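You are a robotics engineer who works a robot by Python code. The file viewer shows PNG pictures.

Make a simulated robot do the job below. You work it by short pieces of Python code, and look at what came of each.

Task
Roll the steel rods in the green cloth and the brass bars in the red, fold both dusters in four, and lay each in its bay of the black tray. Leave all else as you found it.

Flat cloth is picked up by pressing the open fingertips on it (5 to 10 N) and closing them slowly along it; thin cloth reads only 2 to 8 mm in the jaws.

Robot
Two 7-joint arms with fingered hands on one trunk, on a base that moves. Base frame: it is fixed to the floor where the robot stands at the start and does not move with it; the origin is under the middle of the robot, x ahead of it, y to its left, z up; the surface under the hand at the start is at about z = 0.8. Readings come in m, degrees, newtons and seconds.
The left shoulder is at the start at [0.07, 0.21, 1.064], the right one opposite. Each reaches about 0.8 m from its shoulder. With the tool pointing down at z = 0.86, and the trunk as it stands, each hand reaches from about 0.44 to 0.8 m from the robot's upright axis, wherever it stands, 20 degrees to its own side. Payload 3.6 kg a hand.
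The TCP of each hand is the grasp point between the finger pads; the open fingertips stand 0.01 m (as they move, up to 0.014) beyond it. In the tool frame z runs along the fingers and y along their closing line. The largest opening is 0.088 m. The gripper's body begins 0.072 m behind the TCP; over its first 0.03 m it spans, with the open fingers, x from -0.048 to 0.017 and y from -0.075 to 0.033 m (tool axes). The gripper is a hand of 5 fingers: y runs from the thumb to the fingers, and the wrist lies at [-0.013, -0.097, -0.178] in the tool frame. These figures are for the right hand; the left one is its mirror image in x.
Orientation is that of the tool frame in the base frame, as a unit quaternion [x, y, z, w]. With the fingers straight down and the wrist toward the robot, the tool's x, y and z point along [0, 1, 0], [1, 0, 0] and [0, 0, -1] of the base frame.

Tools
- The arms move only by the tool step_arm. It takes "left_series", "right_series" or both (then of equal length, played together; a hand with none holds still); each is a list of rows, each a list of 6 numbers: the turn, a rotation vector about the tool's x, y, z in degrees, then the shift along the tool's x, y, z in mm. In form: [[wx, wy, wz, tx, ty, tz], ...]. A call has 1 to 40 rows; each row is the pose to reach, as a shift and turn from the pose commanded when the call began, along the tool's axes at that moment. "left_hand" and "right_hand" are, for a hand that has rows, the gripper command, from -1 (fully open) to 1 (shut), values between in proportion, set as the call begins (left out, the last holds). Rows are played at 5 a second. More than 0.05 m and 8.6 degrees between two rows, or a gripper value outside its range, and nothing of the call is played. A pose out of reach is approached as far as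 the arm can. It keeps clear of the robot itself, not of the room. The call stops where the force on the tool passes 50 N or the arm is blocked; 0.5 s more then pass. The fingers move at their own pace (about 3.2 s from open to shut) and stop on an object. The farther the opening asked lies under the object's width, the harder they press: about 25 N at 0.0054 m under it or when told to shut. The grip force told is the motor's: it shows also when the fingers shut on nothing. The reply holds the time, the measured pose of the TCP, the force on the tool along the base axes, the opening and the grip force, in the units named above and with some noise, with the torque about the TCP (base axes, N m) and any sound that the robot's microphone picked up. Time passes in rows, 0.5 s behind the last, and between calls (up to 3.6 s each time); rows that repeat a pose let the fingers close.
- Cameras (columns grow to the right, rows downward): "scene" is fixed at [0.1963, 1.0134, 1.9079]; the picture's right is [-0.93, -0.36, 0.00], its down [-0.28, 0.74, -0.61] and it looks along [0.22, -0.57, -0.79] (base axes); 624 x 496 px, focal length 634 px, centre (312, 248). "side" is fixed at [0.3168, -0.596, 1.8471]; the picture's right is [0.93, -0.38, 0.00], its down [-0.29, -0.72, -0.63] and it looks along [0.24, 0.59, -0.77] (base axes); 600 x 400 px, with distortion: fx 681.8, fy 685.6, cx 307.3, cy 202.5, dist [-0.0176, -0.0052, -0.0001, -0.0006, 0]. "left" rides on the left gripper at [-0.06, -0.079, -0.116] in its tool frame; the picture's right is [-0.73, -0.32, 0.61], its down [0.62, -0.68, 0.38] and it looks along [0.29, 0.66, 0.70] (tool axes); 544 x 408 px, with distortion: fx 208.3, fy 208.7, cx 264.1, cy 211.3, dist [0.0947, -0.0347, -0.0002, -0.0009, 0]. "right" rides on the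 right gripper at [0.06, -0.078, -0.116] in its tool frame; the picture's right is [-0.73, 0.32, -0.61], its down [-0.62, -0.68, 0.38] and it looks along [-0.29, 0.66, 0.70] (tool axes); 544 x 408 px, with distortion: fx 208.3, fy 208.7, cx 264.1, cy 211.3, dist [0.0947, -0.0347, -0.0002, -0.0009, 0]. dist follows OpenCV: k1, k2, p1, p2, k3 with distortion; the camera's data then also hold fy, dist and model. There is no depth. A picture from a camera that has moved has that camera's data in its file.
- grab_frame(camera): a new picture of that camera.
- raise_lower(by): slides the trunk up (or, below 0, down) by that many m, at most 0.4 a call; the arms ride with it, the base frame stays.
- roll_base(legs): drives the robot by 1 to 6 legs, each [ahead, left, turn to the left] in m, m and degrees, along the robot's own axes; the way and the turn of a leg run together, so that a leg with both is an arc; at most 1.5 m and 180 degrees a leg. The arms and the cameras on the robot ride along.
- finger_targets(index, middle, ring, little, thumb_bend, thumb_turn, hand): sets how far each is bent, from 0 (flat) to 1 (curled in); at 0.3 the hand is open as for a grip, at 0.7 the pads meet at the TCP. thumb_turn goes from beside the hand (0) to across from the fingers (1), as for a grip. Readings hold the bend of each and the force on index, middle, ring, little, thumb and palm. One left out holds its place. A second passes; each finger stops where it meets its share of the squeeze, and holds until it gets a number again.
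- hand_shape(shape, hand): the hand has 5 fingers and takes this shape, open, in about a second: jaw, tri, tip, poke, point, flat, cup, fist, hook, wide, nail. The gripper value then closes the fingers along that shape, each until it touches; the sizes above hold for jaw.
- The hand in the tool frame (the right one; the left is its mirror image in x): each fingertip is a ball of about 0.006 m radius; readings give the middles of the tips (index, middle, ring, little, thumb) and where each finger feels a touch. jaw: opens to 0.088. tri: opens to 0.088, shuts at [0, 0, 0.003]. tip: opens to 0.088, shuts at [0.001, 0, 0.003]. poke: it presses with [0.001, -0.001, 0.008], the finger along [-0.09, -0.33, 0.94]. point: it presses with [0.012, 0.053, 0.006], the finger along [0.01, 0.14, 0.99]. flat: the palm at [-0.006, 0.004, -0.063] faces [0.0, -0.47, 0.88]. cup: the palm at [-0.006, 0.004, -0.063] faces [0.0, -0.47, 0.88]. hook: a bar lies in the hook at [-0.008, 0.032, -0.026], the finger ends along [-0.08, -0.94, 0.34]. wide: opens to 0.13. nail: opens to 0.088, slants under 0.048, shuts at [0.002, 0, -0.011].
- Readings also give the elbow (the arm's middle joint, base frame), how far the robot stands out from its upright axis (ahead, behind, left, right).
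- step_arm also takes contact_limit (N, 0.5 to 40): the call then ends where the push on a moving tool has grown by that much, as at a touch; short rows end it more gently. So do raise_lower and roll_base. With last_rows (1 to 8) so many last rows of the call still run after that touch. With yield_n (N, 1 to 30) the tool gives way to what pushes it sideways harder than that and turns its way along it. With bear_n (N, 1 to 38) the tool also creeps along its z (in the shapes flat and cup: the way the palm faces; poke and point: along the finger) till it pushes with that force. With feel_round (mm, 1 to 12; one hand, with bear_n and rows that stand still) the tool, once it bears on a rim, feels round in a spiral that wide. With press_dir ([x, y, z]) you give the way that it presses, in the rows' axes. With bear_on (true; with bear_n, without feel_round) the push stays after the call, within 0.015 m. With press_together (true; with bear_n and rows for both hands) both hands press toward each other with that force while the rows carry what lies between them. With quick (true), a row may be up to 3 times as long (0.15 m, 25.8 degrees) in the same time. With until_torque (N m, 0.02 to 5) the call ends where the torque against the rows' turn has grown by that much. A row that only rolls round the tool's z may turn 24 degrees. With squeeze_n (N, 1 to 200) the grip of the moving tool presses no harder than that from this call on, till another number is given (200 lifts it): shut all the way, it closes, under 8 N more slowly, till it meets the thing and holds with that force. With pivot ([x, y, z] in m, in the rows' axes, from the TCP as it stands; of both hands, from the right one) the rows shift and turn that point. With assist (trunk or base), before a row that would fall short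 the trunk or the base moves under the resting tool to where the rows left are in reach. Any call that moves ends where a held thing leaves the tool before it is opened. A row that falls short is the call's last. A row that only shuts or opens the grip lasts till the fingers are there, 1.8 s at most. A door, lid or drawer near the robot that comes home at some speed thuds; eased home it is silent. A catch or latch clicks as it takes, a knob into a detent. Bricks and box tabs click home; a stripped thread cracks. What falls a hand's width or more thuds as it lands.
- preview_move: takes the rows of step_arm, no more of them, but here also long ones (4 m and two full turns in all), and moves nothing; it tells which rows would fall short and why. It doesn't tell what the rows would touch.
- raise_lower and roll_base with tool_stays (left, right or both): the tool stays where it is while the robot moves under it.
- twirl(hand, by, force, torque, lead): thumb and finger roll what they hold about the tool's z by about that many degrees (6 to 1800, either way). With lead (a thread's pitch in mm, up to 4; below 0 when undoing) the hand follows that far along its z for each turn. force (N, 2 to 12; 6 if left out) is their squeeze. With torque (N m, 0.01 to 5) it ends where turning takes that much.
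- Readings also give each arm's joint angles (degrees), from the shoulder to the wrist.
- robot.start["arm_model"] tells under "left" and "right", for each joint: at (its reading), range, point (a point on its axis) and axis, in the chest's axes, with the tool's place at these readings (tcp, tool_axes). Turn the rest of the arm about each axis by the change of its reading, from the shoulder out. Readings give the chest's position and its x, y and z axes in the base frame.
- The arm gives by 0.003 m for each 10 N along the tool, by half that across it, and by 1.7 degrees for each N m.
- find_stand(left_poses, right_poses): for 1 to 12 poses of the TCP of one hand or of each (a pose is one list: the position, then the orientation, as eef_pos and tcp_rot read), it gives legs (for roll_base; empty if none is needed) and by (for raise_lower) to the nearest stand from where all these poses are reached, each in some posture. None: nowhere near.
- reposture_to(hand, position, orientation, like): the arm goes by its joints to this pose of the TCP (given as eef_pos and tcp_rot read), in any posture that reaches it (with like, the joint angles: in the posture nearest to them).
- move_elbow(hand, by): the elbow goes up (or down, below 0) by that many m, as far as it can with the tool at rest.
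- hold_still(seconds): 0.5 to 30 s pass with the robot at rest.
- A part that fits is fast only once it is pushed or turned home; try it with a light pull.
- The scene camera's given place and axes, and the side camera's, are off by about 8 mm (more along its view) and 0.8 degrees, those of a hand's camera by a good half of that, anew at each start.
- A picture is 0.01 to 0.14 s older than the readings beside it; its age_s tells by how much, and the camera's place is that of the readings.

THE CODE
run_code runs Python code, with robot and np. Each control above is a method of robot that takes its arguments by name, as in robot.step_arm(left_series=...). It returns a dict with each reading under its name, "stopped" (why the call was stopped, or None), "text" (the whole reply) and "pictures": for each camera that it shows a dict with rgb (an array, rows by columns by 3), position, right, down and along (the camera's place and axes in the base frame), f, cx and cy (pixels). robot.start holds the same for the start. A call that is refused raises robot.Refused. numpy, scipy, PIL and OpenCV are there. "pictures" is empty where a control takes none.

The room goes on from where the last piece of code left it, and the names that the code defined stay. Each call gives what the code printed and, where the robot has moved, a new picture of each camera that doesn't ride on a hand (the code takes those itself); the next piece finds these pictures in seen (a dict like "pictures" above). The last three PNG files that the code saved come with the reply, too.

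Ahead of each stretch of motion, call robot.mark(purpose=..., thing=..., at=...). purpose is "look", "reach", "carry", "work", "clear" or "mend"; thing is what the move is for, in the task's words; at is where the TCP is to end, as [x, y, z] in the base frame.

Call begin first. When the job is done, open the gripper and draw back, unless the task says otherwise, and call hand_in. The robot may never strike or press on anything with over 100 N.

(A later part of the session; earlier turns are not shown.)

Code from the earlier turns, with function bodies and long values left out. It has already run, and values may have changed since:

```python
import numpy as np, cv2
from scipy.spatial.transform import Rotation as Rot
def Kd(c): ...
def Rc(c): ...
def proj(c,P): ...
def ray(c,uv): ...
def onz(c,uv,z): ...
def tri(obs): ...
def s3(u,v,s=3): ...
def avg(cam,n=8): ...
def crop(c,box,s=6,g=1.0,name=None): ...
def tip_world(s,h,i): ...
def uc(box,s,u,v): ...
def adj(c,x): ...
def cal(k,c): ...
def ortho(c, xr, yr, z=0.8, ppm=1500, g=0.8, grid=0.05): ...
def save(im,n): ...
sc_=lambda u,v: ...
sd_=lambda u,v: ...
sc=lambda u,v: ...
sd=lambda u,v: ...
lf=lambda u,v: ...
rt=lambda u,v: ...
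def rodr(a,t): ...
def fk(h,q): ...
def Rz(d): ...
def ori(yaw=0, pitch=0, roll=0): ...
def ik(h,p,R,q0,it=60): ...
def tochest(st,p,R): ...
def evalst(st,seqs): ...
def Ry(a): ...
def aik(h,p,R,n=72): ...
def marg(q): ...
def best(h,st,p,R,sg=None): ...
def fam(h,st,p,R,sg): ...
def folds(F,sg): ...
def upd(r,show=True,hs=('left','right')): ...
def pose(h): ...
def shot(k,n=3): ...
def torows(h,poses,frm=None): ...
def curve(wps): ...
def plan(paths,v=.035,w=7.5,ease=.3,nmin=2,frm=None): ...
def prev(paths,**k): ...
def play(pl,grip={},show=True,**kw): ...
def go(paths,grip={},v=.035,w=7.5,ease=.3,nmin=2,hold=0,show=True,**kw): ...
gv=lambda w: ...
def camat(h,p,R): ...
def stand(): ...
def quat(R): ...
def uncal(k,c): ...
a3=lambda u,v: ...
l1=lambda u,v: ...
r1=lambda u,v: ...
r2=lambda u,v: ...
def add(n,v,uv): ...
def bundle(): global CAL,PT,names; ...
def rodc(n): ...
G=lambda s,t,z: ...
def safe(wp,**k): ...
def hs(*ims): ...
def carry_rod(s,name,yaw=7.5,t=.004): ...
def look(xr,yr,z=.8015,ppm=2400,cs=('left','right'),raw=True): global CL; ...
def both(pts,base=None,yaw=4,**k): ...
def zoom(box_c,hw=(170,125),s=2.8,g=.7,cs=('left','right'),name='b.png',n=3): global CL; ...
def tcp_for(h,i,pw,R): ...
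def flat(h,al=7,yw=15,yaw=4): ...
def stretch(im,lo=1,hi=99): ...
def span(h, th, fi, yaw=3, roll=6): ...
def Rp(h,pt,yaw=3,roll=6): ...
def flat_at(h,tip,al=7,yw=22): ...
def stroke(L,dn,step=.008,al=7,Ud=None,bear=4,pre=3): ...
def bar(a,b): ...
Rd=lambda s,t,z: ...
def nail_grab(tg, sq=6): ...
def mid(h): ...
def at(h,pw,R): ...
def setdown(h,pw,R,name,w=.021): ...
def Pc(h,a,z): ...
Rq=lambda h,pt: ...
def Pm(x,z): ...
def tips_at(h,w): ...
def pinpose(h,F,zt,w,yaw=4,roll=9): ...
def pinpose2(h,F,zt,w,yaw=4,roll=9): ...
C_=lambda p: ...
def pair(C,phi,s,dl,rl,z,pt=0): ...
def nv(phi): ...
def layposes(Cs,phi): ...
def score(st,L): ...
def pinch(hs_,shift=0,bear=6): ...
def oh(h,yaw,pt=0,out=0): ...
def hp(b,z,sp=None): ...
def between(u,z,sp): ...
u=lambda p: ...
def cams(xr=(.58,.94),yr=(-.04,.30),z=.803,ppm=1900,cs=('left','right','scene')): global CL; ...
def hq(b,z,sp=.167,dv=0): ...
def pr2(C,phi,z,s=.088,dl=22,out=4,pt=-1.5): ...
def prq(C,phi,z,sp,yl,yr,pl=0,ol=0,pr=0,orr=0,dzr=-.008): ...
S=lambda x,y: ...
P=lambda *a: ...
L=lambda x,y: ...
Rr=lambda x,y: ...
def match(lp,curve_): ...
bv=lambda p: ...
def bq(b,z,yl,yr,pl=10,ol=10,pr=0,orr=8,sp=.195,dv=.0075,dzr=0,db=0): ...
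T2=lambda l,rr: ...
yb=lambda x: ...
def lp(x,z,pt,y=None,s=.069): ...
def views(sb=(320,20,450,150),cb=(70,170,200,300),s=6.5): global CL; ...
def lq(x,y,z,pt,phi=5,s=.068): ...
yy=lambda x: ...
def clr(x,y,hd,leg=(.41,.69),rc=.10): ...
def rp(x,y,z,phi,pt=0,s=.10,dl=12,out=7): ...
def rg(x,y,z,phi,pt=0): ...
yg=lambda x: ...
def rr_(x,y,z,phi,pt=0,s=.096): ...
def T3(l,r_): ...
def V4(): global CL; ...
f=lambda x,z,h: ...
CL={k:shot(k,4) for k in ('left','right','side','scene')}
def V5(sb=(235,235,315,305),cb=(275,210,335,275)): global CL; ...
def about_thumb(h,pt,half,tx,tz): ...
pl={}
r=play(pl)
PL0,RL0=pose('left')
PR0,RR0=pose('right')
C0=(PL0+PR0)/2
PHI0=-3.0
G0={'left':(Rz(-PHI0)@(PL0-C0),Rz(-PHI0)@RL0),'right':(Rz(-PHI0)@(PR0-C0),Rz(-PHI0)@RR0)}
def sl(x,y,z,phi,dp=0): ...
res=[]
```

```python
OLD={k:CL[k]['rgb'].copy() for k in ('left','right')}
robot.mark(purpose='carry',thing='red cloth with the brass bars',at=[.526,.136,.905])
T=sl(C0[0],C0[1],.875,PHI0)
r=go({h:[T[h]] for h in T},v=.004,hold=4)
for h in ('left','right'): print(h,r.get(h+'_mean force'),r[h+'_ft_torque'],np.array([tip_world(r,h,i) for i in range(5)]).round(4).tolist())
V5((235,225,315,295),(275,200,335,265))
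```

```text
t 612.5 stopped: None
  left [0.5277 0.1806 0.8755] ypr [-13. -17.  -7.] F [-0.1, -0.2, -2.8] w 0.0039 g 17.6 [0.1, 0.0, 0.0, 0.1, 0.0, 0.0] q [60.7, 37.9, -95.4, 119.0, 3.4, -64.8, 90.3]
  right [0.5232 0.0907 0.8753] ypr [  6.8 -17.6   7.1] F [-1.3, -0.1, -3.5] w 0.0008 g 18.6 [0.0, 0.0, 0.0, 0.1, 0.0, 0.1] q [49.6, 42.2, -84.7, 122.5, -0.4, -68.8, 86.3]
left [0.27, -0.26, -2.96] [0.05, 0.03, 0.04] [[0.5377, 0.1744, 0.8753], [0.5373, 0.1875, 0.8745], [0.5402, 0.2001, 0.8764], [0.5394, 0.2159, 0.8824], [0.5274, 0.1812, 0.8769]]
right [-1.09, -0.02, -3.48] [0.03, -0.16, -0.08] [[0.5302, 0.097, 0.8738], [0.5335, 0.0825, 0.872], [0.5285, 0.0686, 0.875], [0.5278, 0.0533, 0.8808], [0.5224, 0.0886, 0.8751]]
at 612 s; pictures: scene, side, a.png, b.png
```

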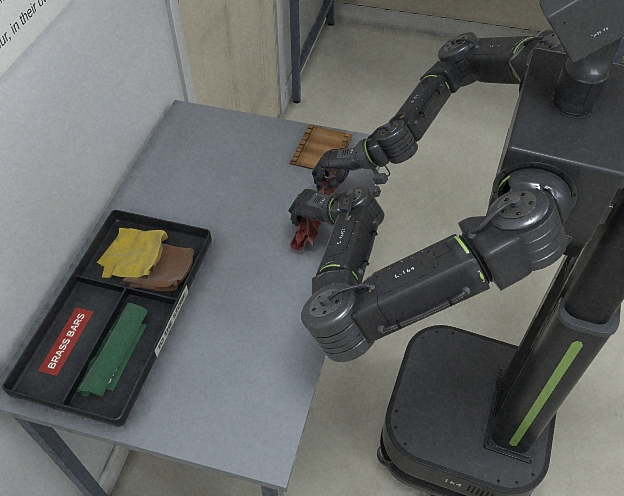

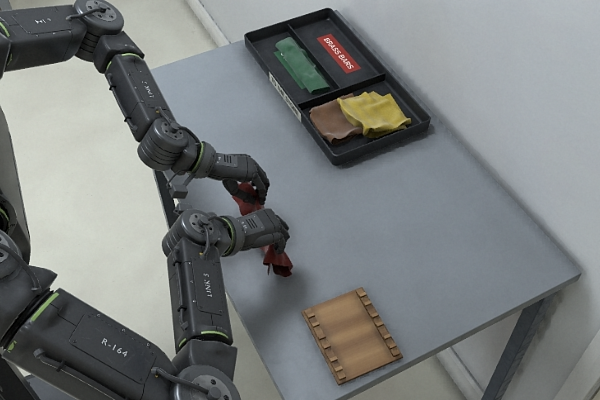

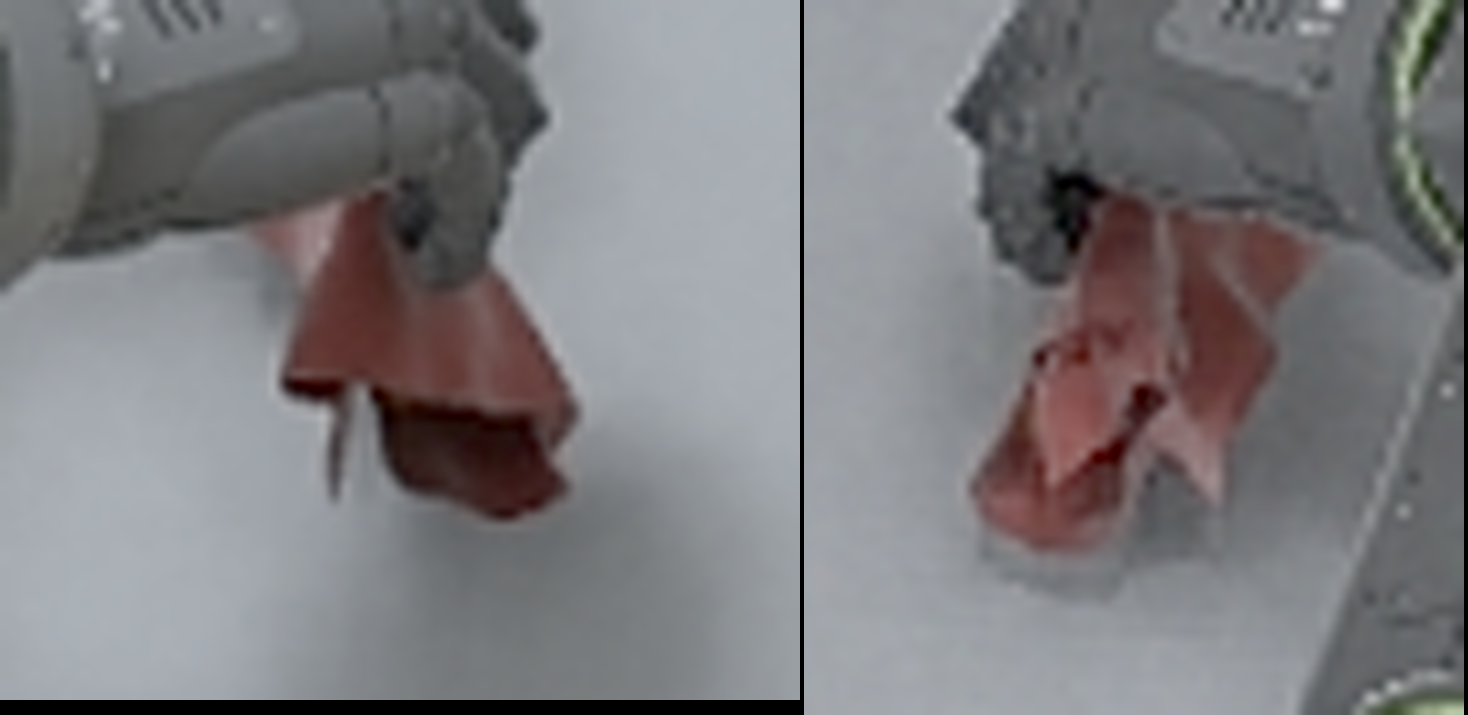

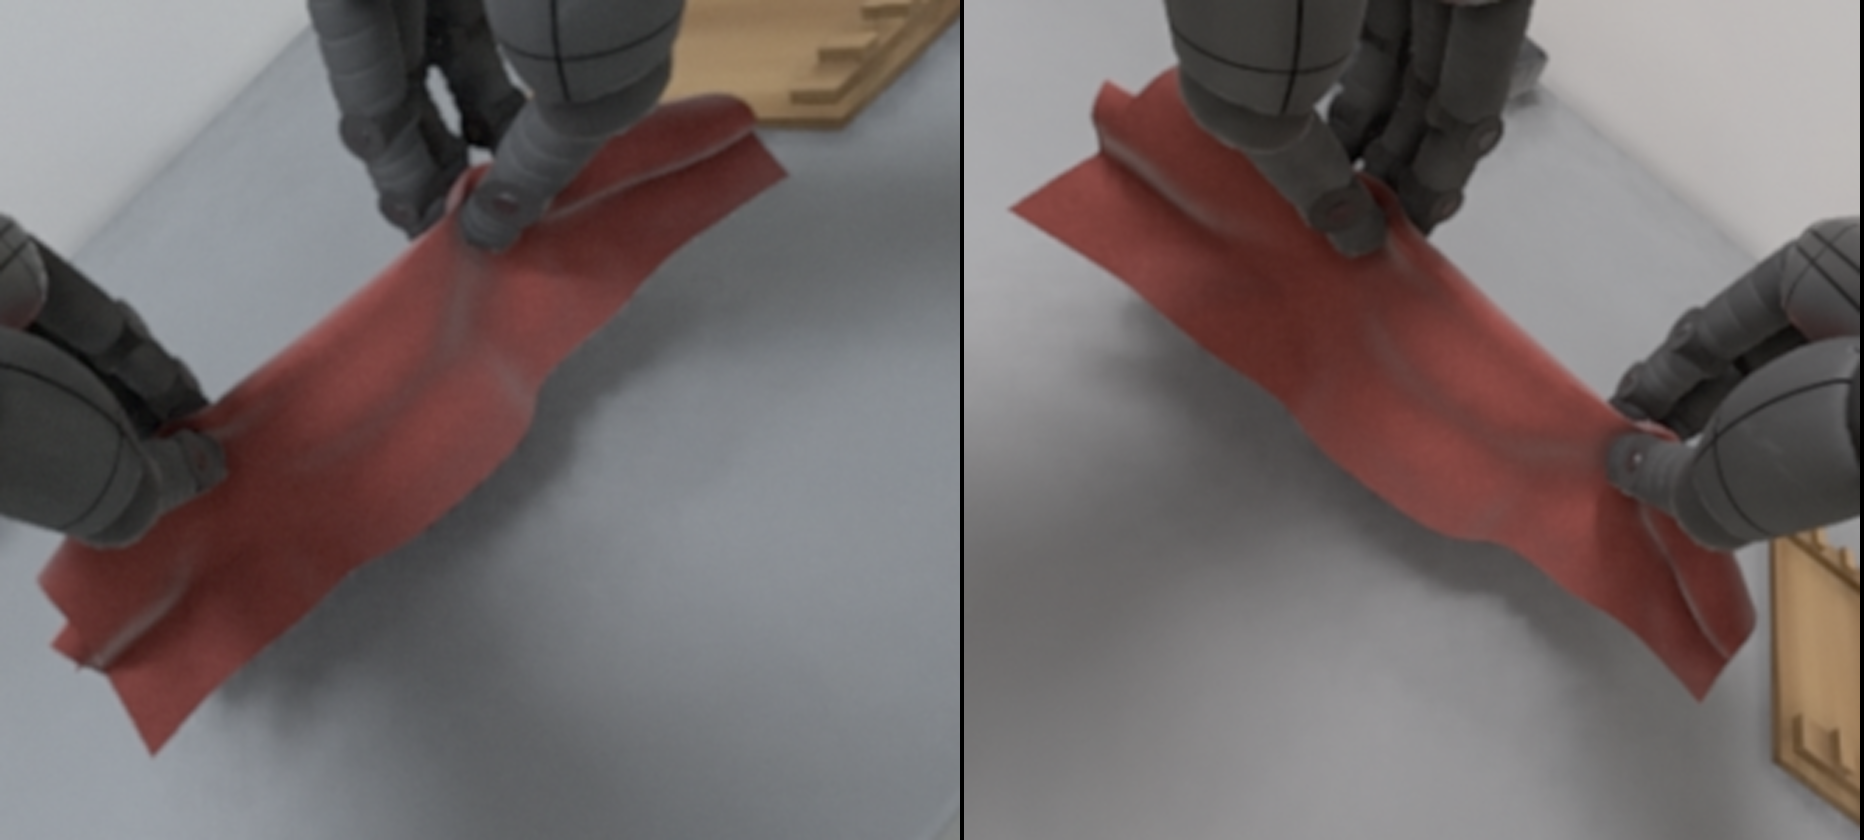

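```python
def ony(c,px,y):
    a=onz(c,px,.8);b=onz(c,px,.9);a=np.ravel(a);b=np.ravel(b);t=(y-a[1])/(b[1]-a[1]);return a+t*(b-a)
print(ony(CL['scene'],(298.3,249.8),.238),ony(CL['side'],(285.5,276.7),.037),ony(CL['side'],(268.5,275),.037),ony(CL['scene'],(312.7,245.5),.238))
T=sl(C0[0],C0[1],.906,PHI0)
r=go({h:[T[h]] for h in T},v=.007)
robot.mark(purpose='carry',thing='red cloth with the brass bars',at=[.70,.453,.906])
r=upd(robot.roll_base(legs=[[.219,.136,18]]))
print(stand())
V5((235,100,345,200),(170,250,280,350))
```

```text
[0.5271 0.238  0.8265] [0.531 0.037 0.823] [0.4999 0.037  0.8468] [0.4938 0.238  0.8559]
t 614.0 stopped: None
  left [0.5281 0.1811 0.9052] ypr [-13.1 -17.   -7. ] F [0.1, -0.5, -3.5] w 0.0039 g 18.5 [0.1, 0.0, 0.1, 0.0, 0.0, 0.1] q [63.3, 38.8, -93.3, 122.5, 7.9, -67.3, 88.1]
  right [0.5236 0.0898 0.9068] ypr [  6.6 -17.5   7.1] F [-0.7, 0.1, -2.9] w 0.0008 g 18.2 [0.0, 0.0, 0.0, 0.0, 0.0, 0.1] q [52.2, 43.0, -82.3, 126.2, 4.4, -72.1, 84.0]
t 616.5 stopped: None
  left [0.6826 0.492  0.9058] ypr [  4.9 -17.2  -6.9] F [-0.1, -0.7, -2.8] w 0.0039 g 17.9 [0.0, 0.0, 0.1, 0.0, 0.1, 0.0] q [63.2, 38.9, -93.3, 122.7, 7.5, -67.4, 88.2]
  right [0.7062 0.4037 0.9071] ypr [ 24.7 -17.6   7.1] F [-0.5, 0.1, -2.8] w 0.0008 g 18.6 [0.0, 0.0, 0.0, 0.0, 0.1, 0.1] q [52.1, 43.0, -82.3, 126.3, 4.2, -72.2, 84.0]
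(0.2331, 0.3161, 17.9, 0.13949999999999996)
at 617 s; pictures: scene, side, b.png
```

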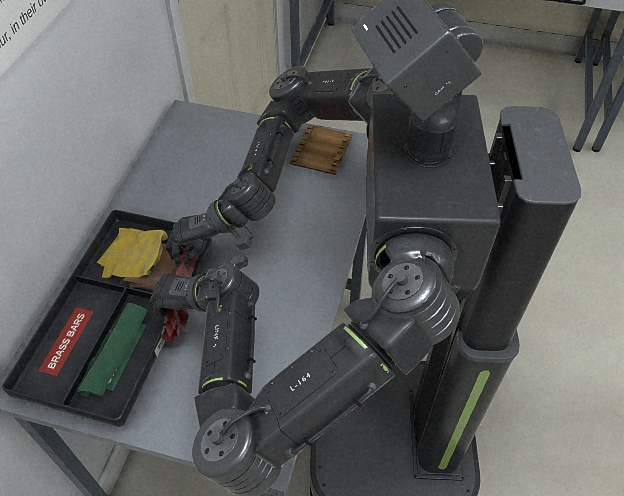

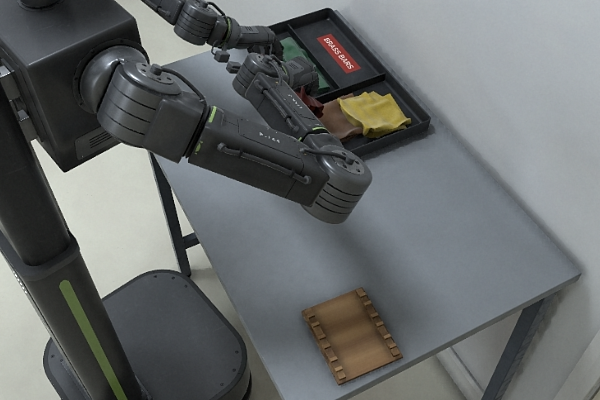

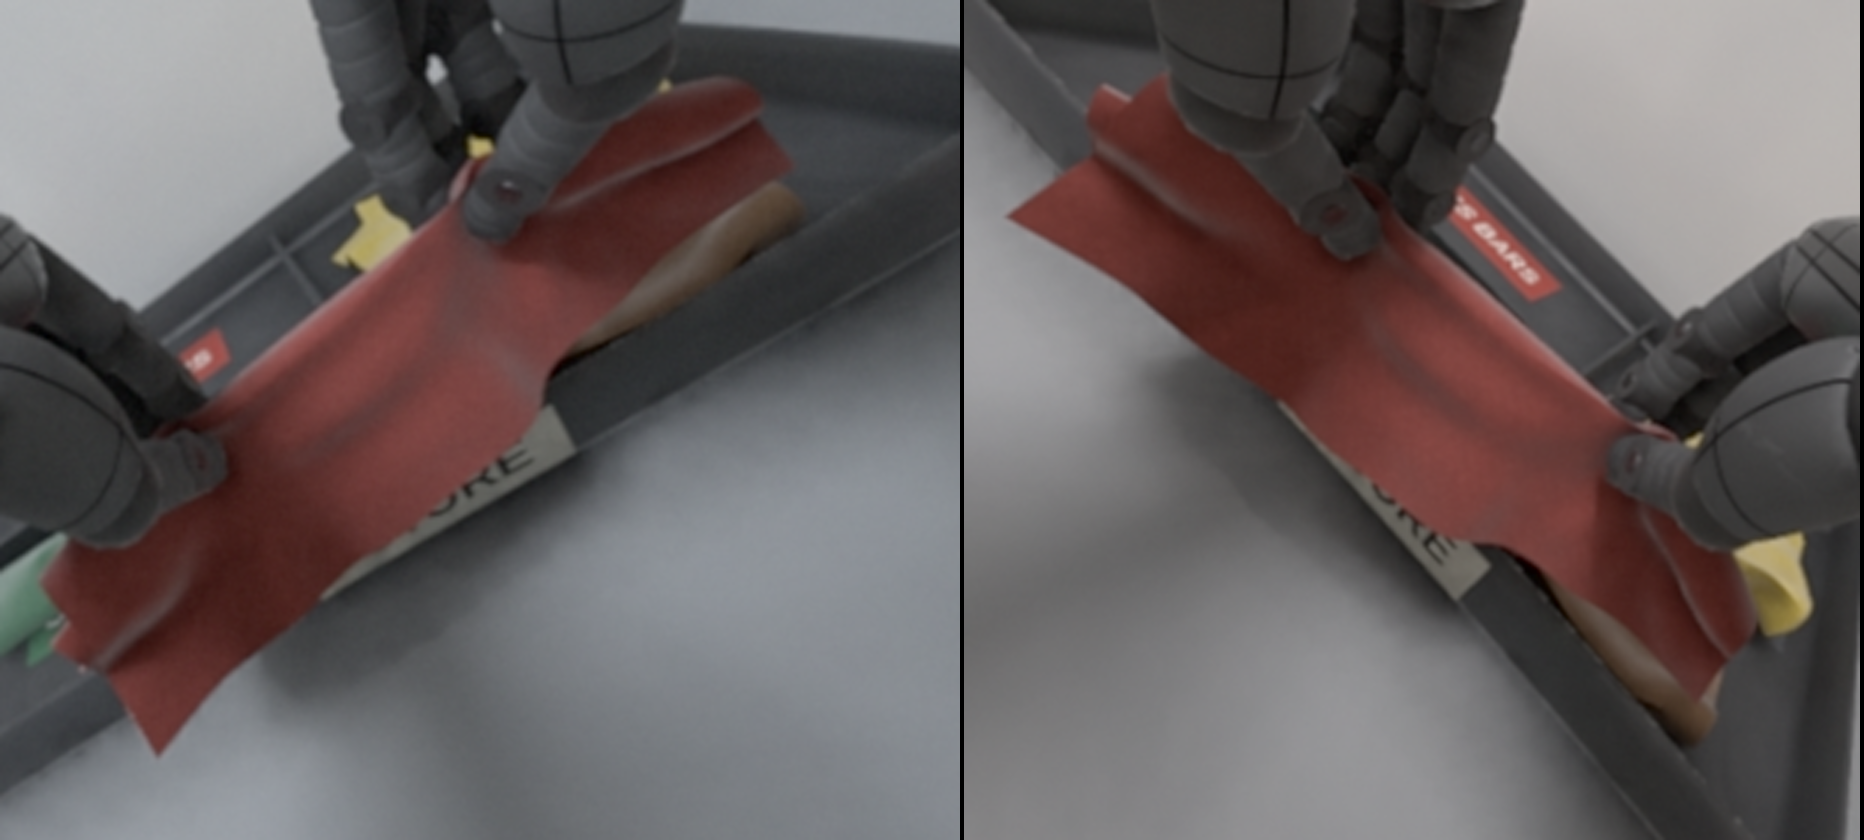

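```python
robot.mark(purpose='carry',thing='red roll with the brass bars',at=[.85,.588,.888])
A=[sl(.77,.53,.912,10),sl(.838,.583,.906,5.8),sl(.85,.588,.888,5.3)]
wp={h:[a[h] for a in A] for h in A[0]}
low=[sl(.85,.588,.852,5.3),sl(.895,.592,.826,5.3)]
if safe({h:wp[h]+[a[h] for a in low] for h in wp},v=.018,w=3):
    r=go(wp,v=.016,w=3,hold=2)
    for h in ('left','right'): print(h,r.get(h+'_mean force'),r[h+'_elbow'])
def V6():
    global CL
    CL={k:shot(k,4) for k in ('left','right','side','scene')}
    save(hs(crop(CL['side'],(270,0,400,110),7,.6),crop(CL['scene'],(0,260,150,420),5,.6)),'a.png')
    save(hs(*[crop(CL[k],(0,0,544,408),1.75,.6) for k in('left','right')]),'b.png')
V6()
```

```text
t 622.2 stopped: None
  left [0.8464 0.6332 0.8875] ypr [ -4.8 -17.2  -7.2] F [0.3, 0.0, -3.3] w 0.0039 g 18.4 [0.1, 0.0, 0.1, 0.0, 0.0, 0.0] q [79.9, 32.8, -106.9, 72.4, 49.0, -15.3, 53.3]
  right [0.8544 0.5434 0.8887] ypr [ 15.3 -17.5   6.9] F [-0.8, -0.9, -2.5] w 0.0008 g 17.6 [0.1, 0.0, 0.0, 0.0, 0.1, 0.1] q [60.8, 10.9, -78.0, 72.6, 10.0, -60.0, 79.2]
left [0.29, 0.12, -3.27] [0.446, 0.757, 1.147]
right [-0.74, -0.55, -2.75] [0.631, 0.193, 1.06]
at 622 s; pictures: scene, side, a.png, b.png
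```

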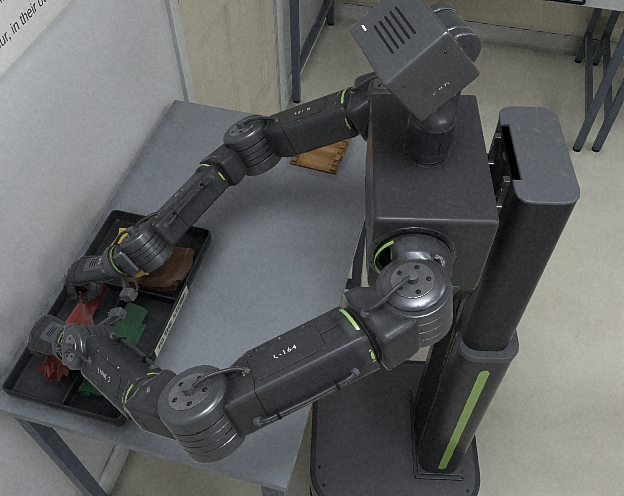

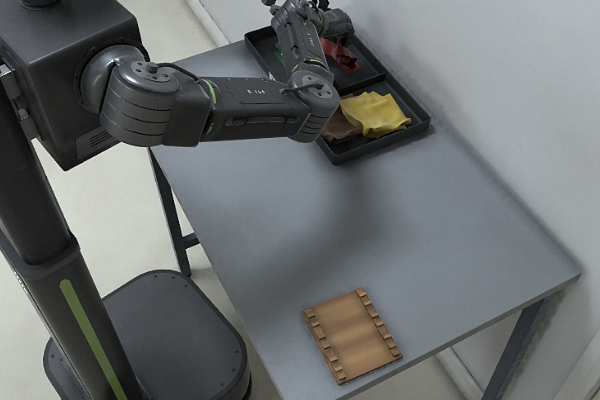

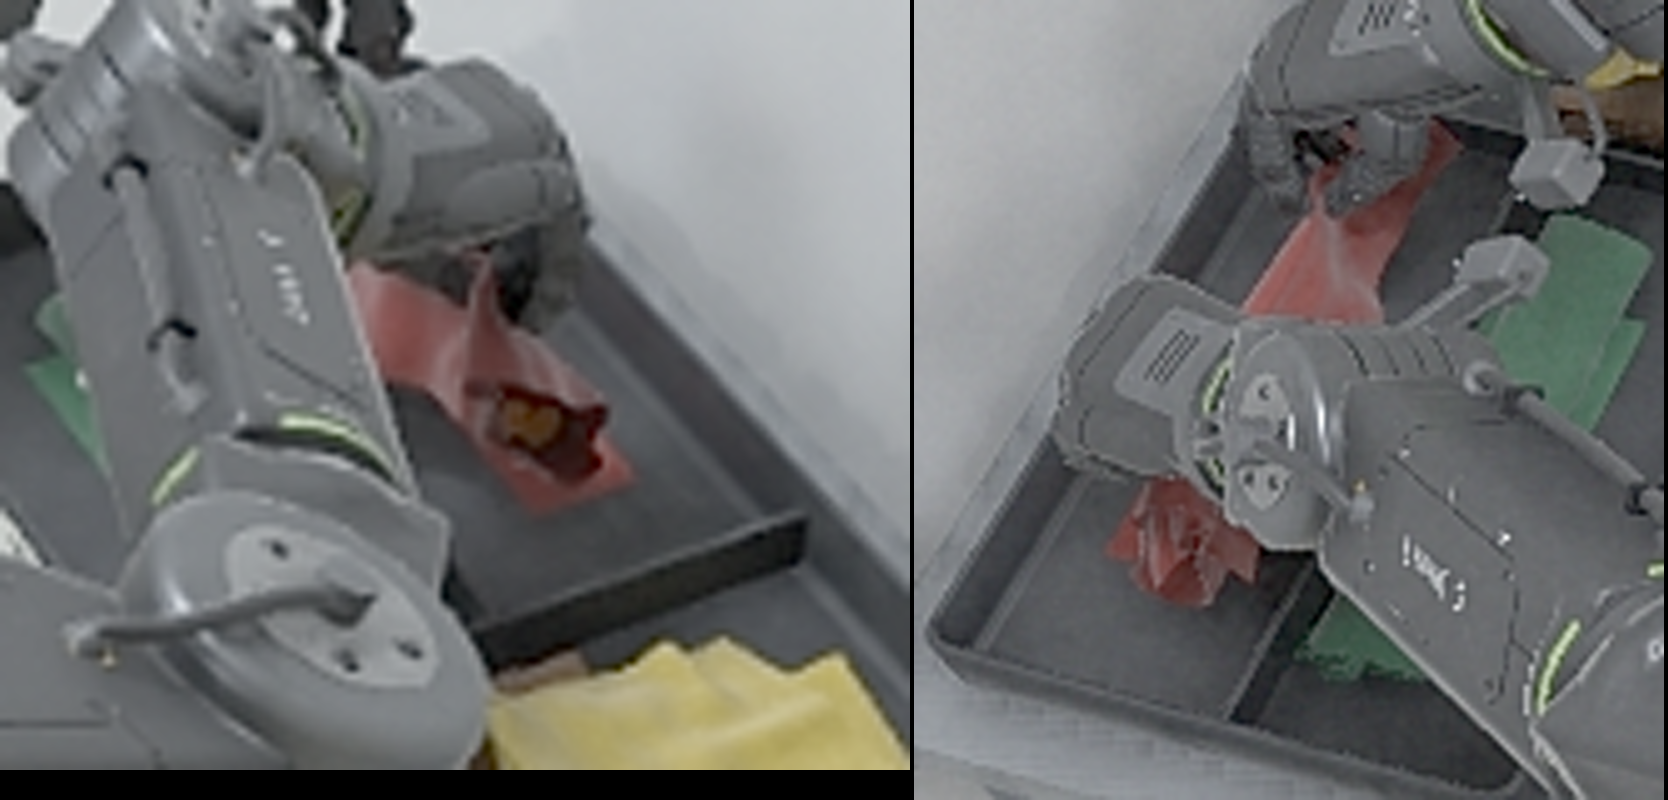

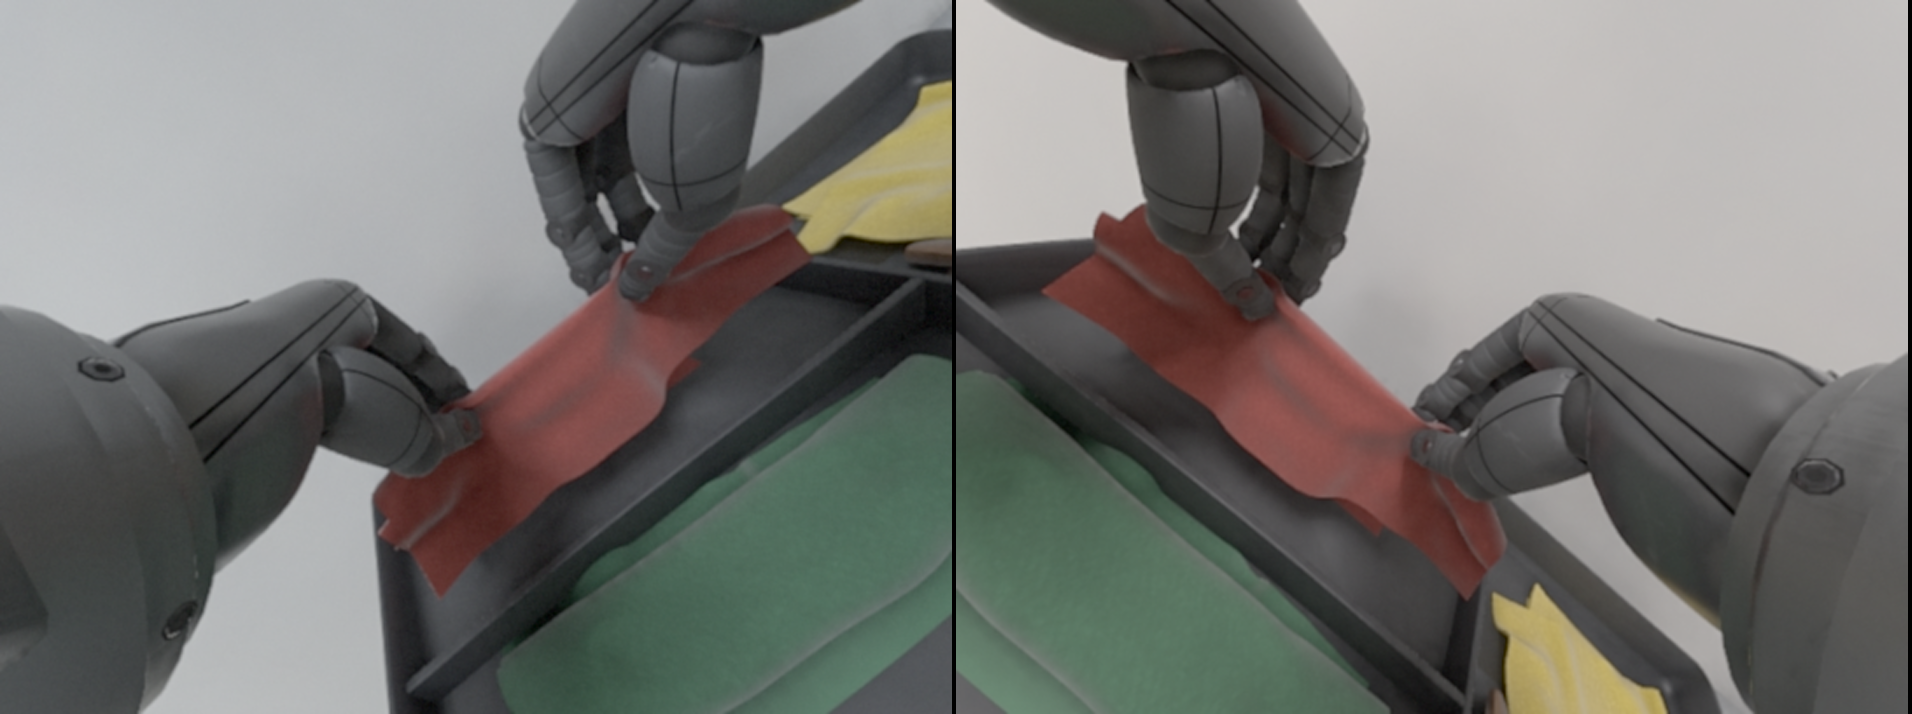

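```python
print('div L',T2((410,688),(958,283)),'\ndiv R',T2((915,281),(1466,706)))
for c,px in (('left',(410,688)),('left',(915,281)),('left',(600,527)),('right',(958-956,283)),('right',(1466-956,706)),('right',(1200-956,486))):
    print(c,px,onz(CL[c],u(px),.828))
save(hs(*[ortho(CL[k],(.74,.98),(.42,.76),z=.828,ppm=2600,grid=.02) for k in ('side','scene')]),'a.png')
save(hs(*[ortho(CL[k],(.74,.98),(.42,.76),z=.828,ppm=2600,grid=.02) for k in ('left','right')]),'b.png')
```

```text
div L (array([0.8251, 0.7514, 0.7891]), [array([-0.7, -1.4]), array([-1.6,  0.9])]) 
div R (array([0.8356, 0.4471, 0.815 ]), [array([-0.4, -0.1]), array([-0.1,  0.4])])
left (410, 688) [[0.8033 0.7202 0.828 ]]
left (915, 281) [[0.8266 0.4586 0.828 ]]
left (600, 527) [[0.813  0.6133 0.828 ]]
right (2, 283) [[0.8073 0.7135 0.828 ]]
right (510, 706) [[0.8277 0.4558 0.828 ]]
right (244, 486) [[0.8141 0.5956 0.828 ]]
at 622 s; pictures: a.png, b.png
```

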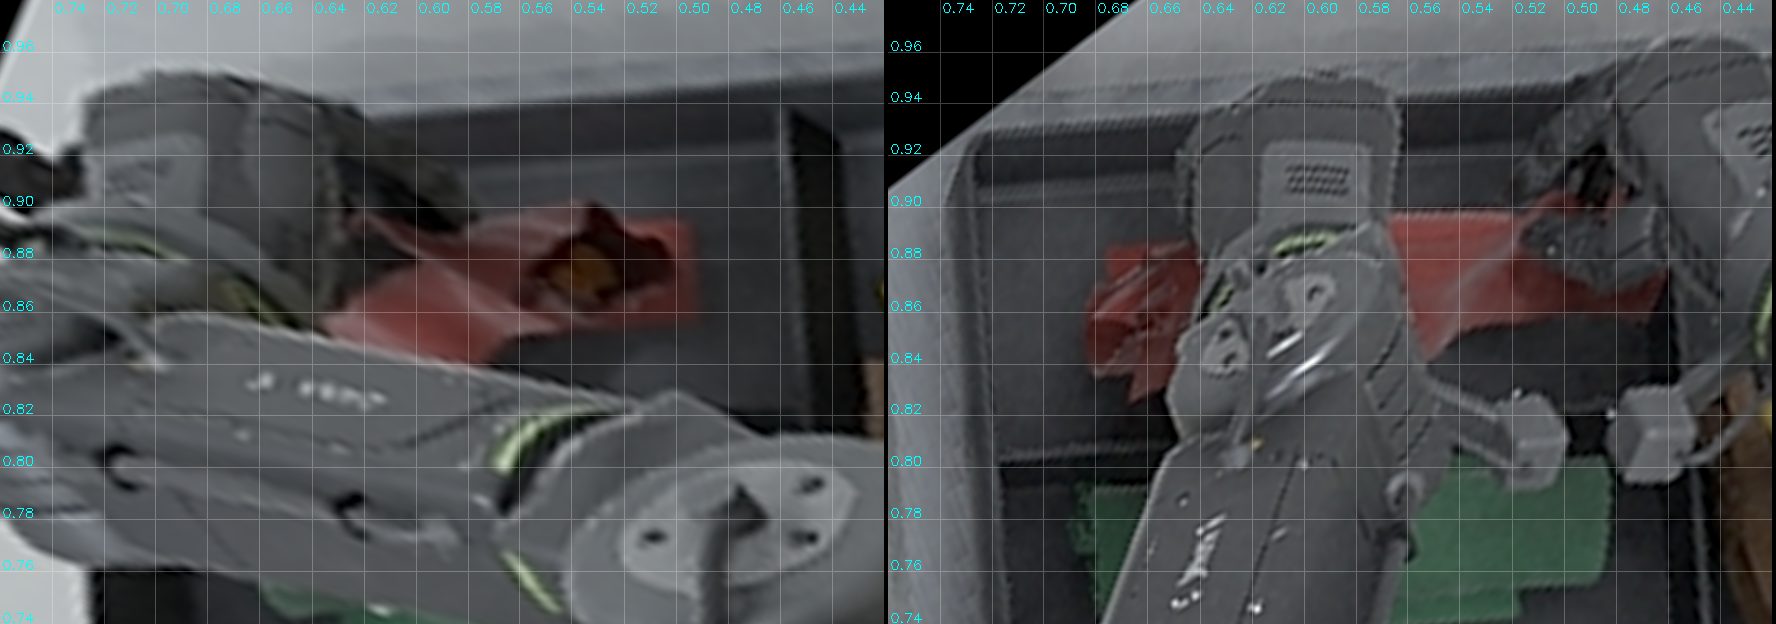

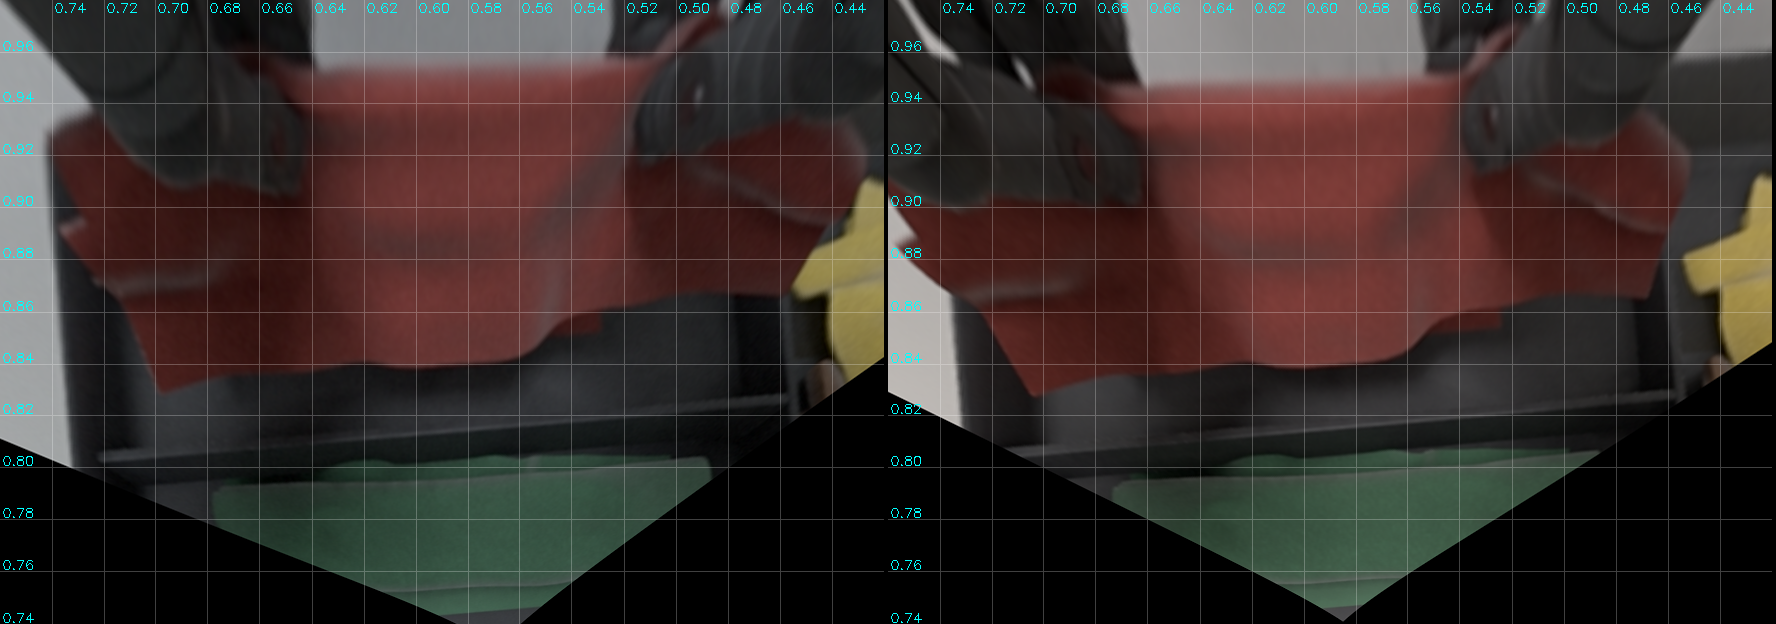

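```python
robot.mark(purpose='carry',thing='red roll with the brass bars',at=[.868,.59,.843])
def bay(x,z,dp=0): return sl(x,.587+(x-.843)*.093,z,5.3,dp)
A=[bay(.844,.872),bay(.843,.858),bay(.848,.851),bay(.858,.847),bay(.868,.843)]
wp={h:[a[h] for a in A] for h in A[0]}
if safe(wp,v=.005):
    r=go(wp,v=.005,hold=2)
    for h in ('left','right'): print(h,r.get(h+'_mean force'))
V6()
```

```text
t 626.3 stopped: None
  left [0.8635 0.6346 0.8433] ypr [ -4.9 -16.9  -6.8] F [0.0, 0.2, 0.1] w 0.0039 g 18.1 [0.0, 0.0, 0.0, 0.0, 0.1, 0.0] q [77.7, 24.8, -113.7, 58.7, 55.5, -6.9, 50.8]
  right [0.8716 0.5437 0.8454] ypr [ 14.9 -17.7   7.3] F [-1.7, 0.0, -0.1] w 0.0008 g 18.0 [0.1, 0.0, 0.1, 0.1, 0.1, 0.0] q [58.8, 7.4, -79.4, 60.9, 7.1, -51.0, 81.5]
left [-0.3, -0.07, 0.38]
right [-1.65, -0.08, 0.02]
at 626 s; pictures: scene, side, a.png, b.png
```

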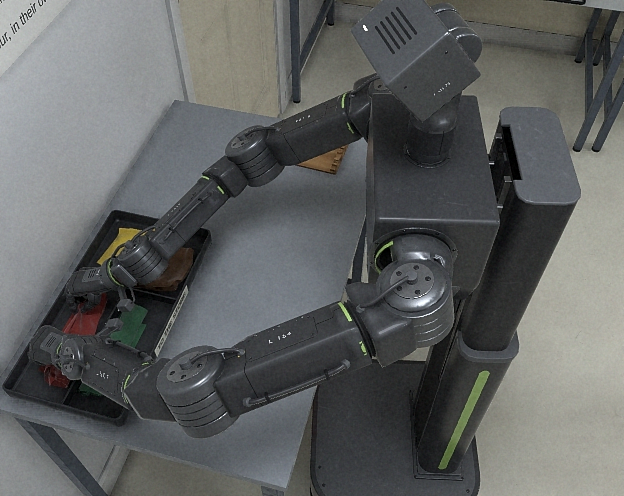

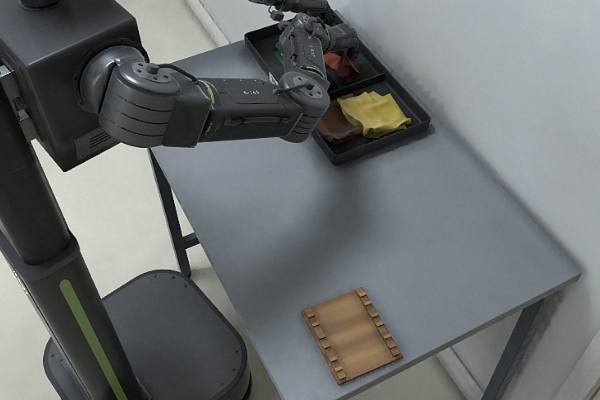

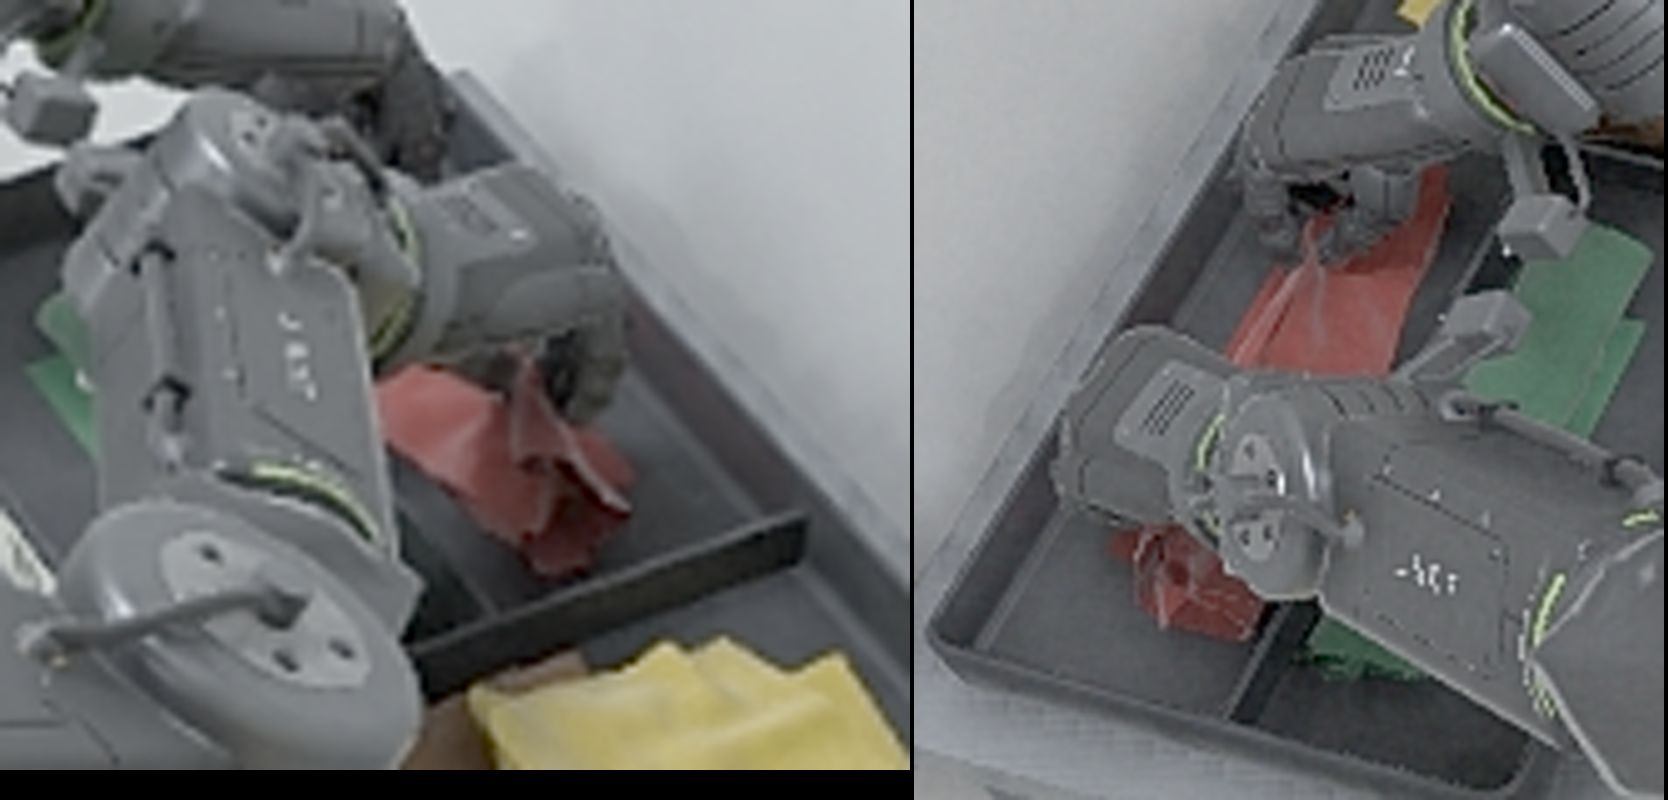

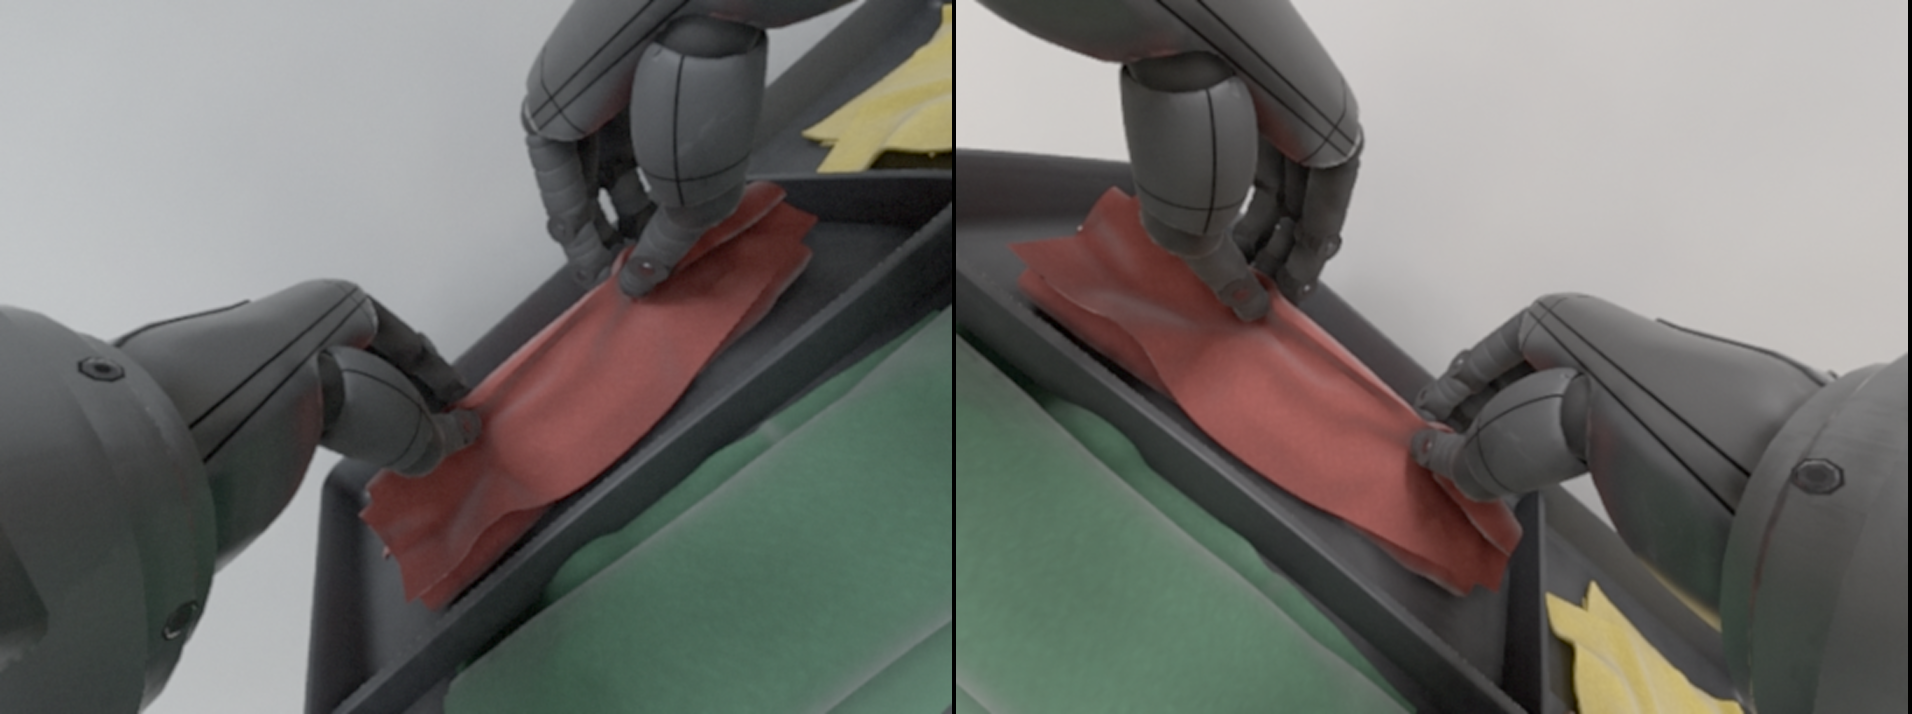

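```python
robot.mark(purpose='work',thing='red roll with the brass bars',at=[.889,.591,.826])
A=[bay(.879,.838),bay(.886,.832),bay(.889,.826)]
wp={h:[a[h] for a in A] for h in A[0]}
if safe(wp,v=.005):
    r=go(wp,v=.005,hold=2,contact_limit=6)
    for h in ('left','right'): print(h,r.get(h+'_mean force'),np.array([tip_world(r,h,i) for i in range(5)]).round(4).tolist())
V6()
```

```text
t 628.4 stopped: None
  left [0.8849 0.6363 0.8269] ypr [ -4.4 -16.9  -6.9] F [0.0, 0.1, 3.3] w 0.0039 g 17.9 [0.1, 0.1, 0.1, 0.0, 0.0, 0.1] q [80.9, 12.7, -136.4, 43.4, 59.1, 5.7, 68.4]
  right [0.8928 0.5464 0.8276] ypr [ 15.  -17.8   7.4] F [-0.7, -0.6, 3.6] w 0.0008 g 18.1 [0.1, 0.1, 0.1, 0.0, 0.0, 0.0] q [58.9, 2.6, -79.1, 47.9, 7.0, -42.7, 80.3]
left [0.03, 0.08, 2.99] [[0.8957, 0.6317, 0.8267], [0.8934, 0.6445, 0.8258], [0.8943, 0.6574, 0.8278], [0.8912, 0.673, 0.8338], [0.8845, 0.6368, 0.8283]]
right [-0.56, -0.47, 2.68] [[0.8988, 0.5536, 0.8262], [0.9041, 0.5398, 0.8243], [0.9012, 0.5253, 0.8272], [0.9028, 0.51, 0.8329], [0.8924, 0.5442, 0.8274]]
at 628 s; pictures: scene, side, a.png, b.png
```

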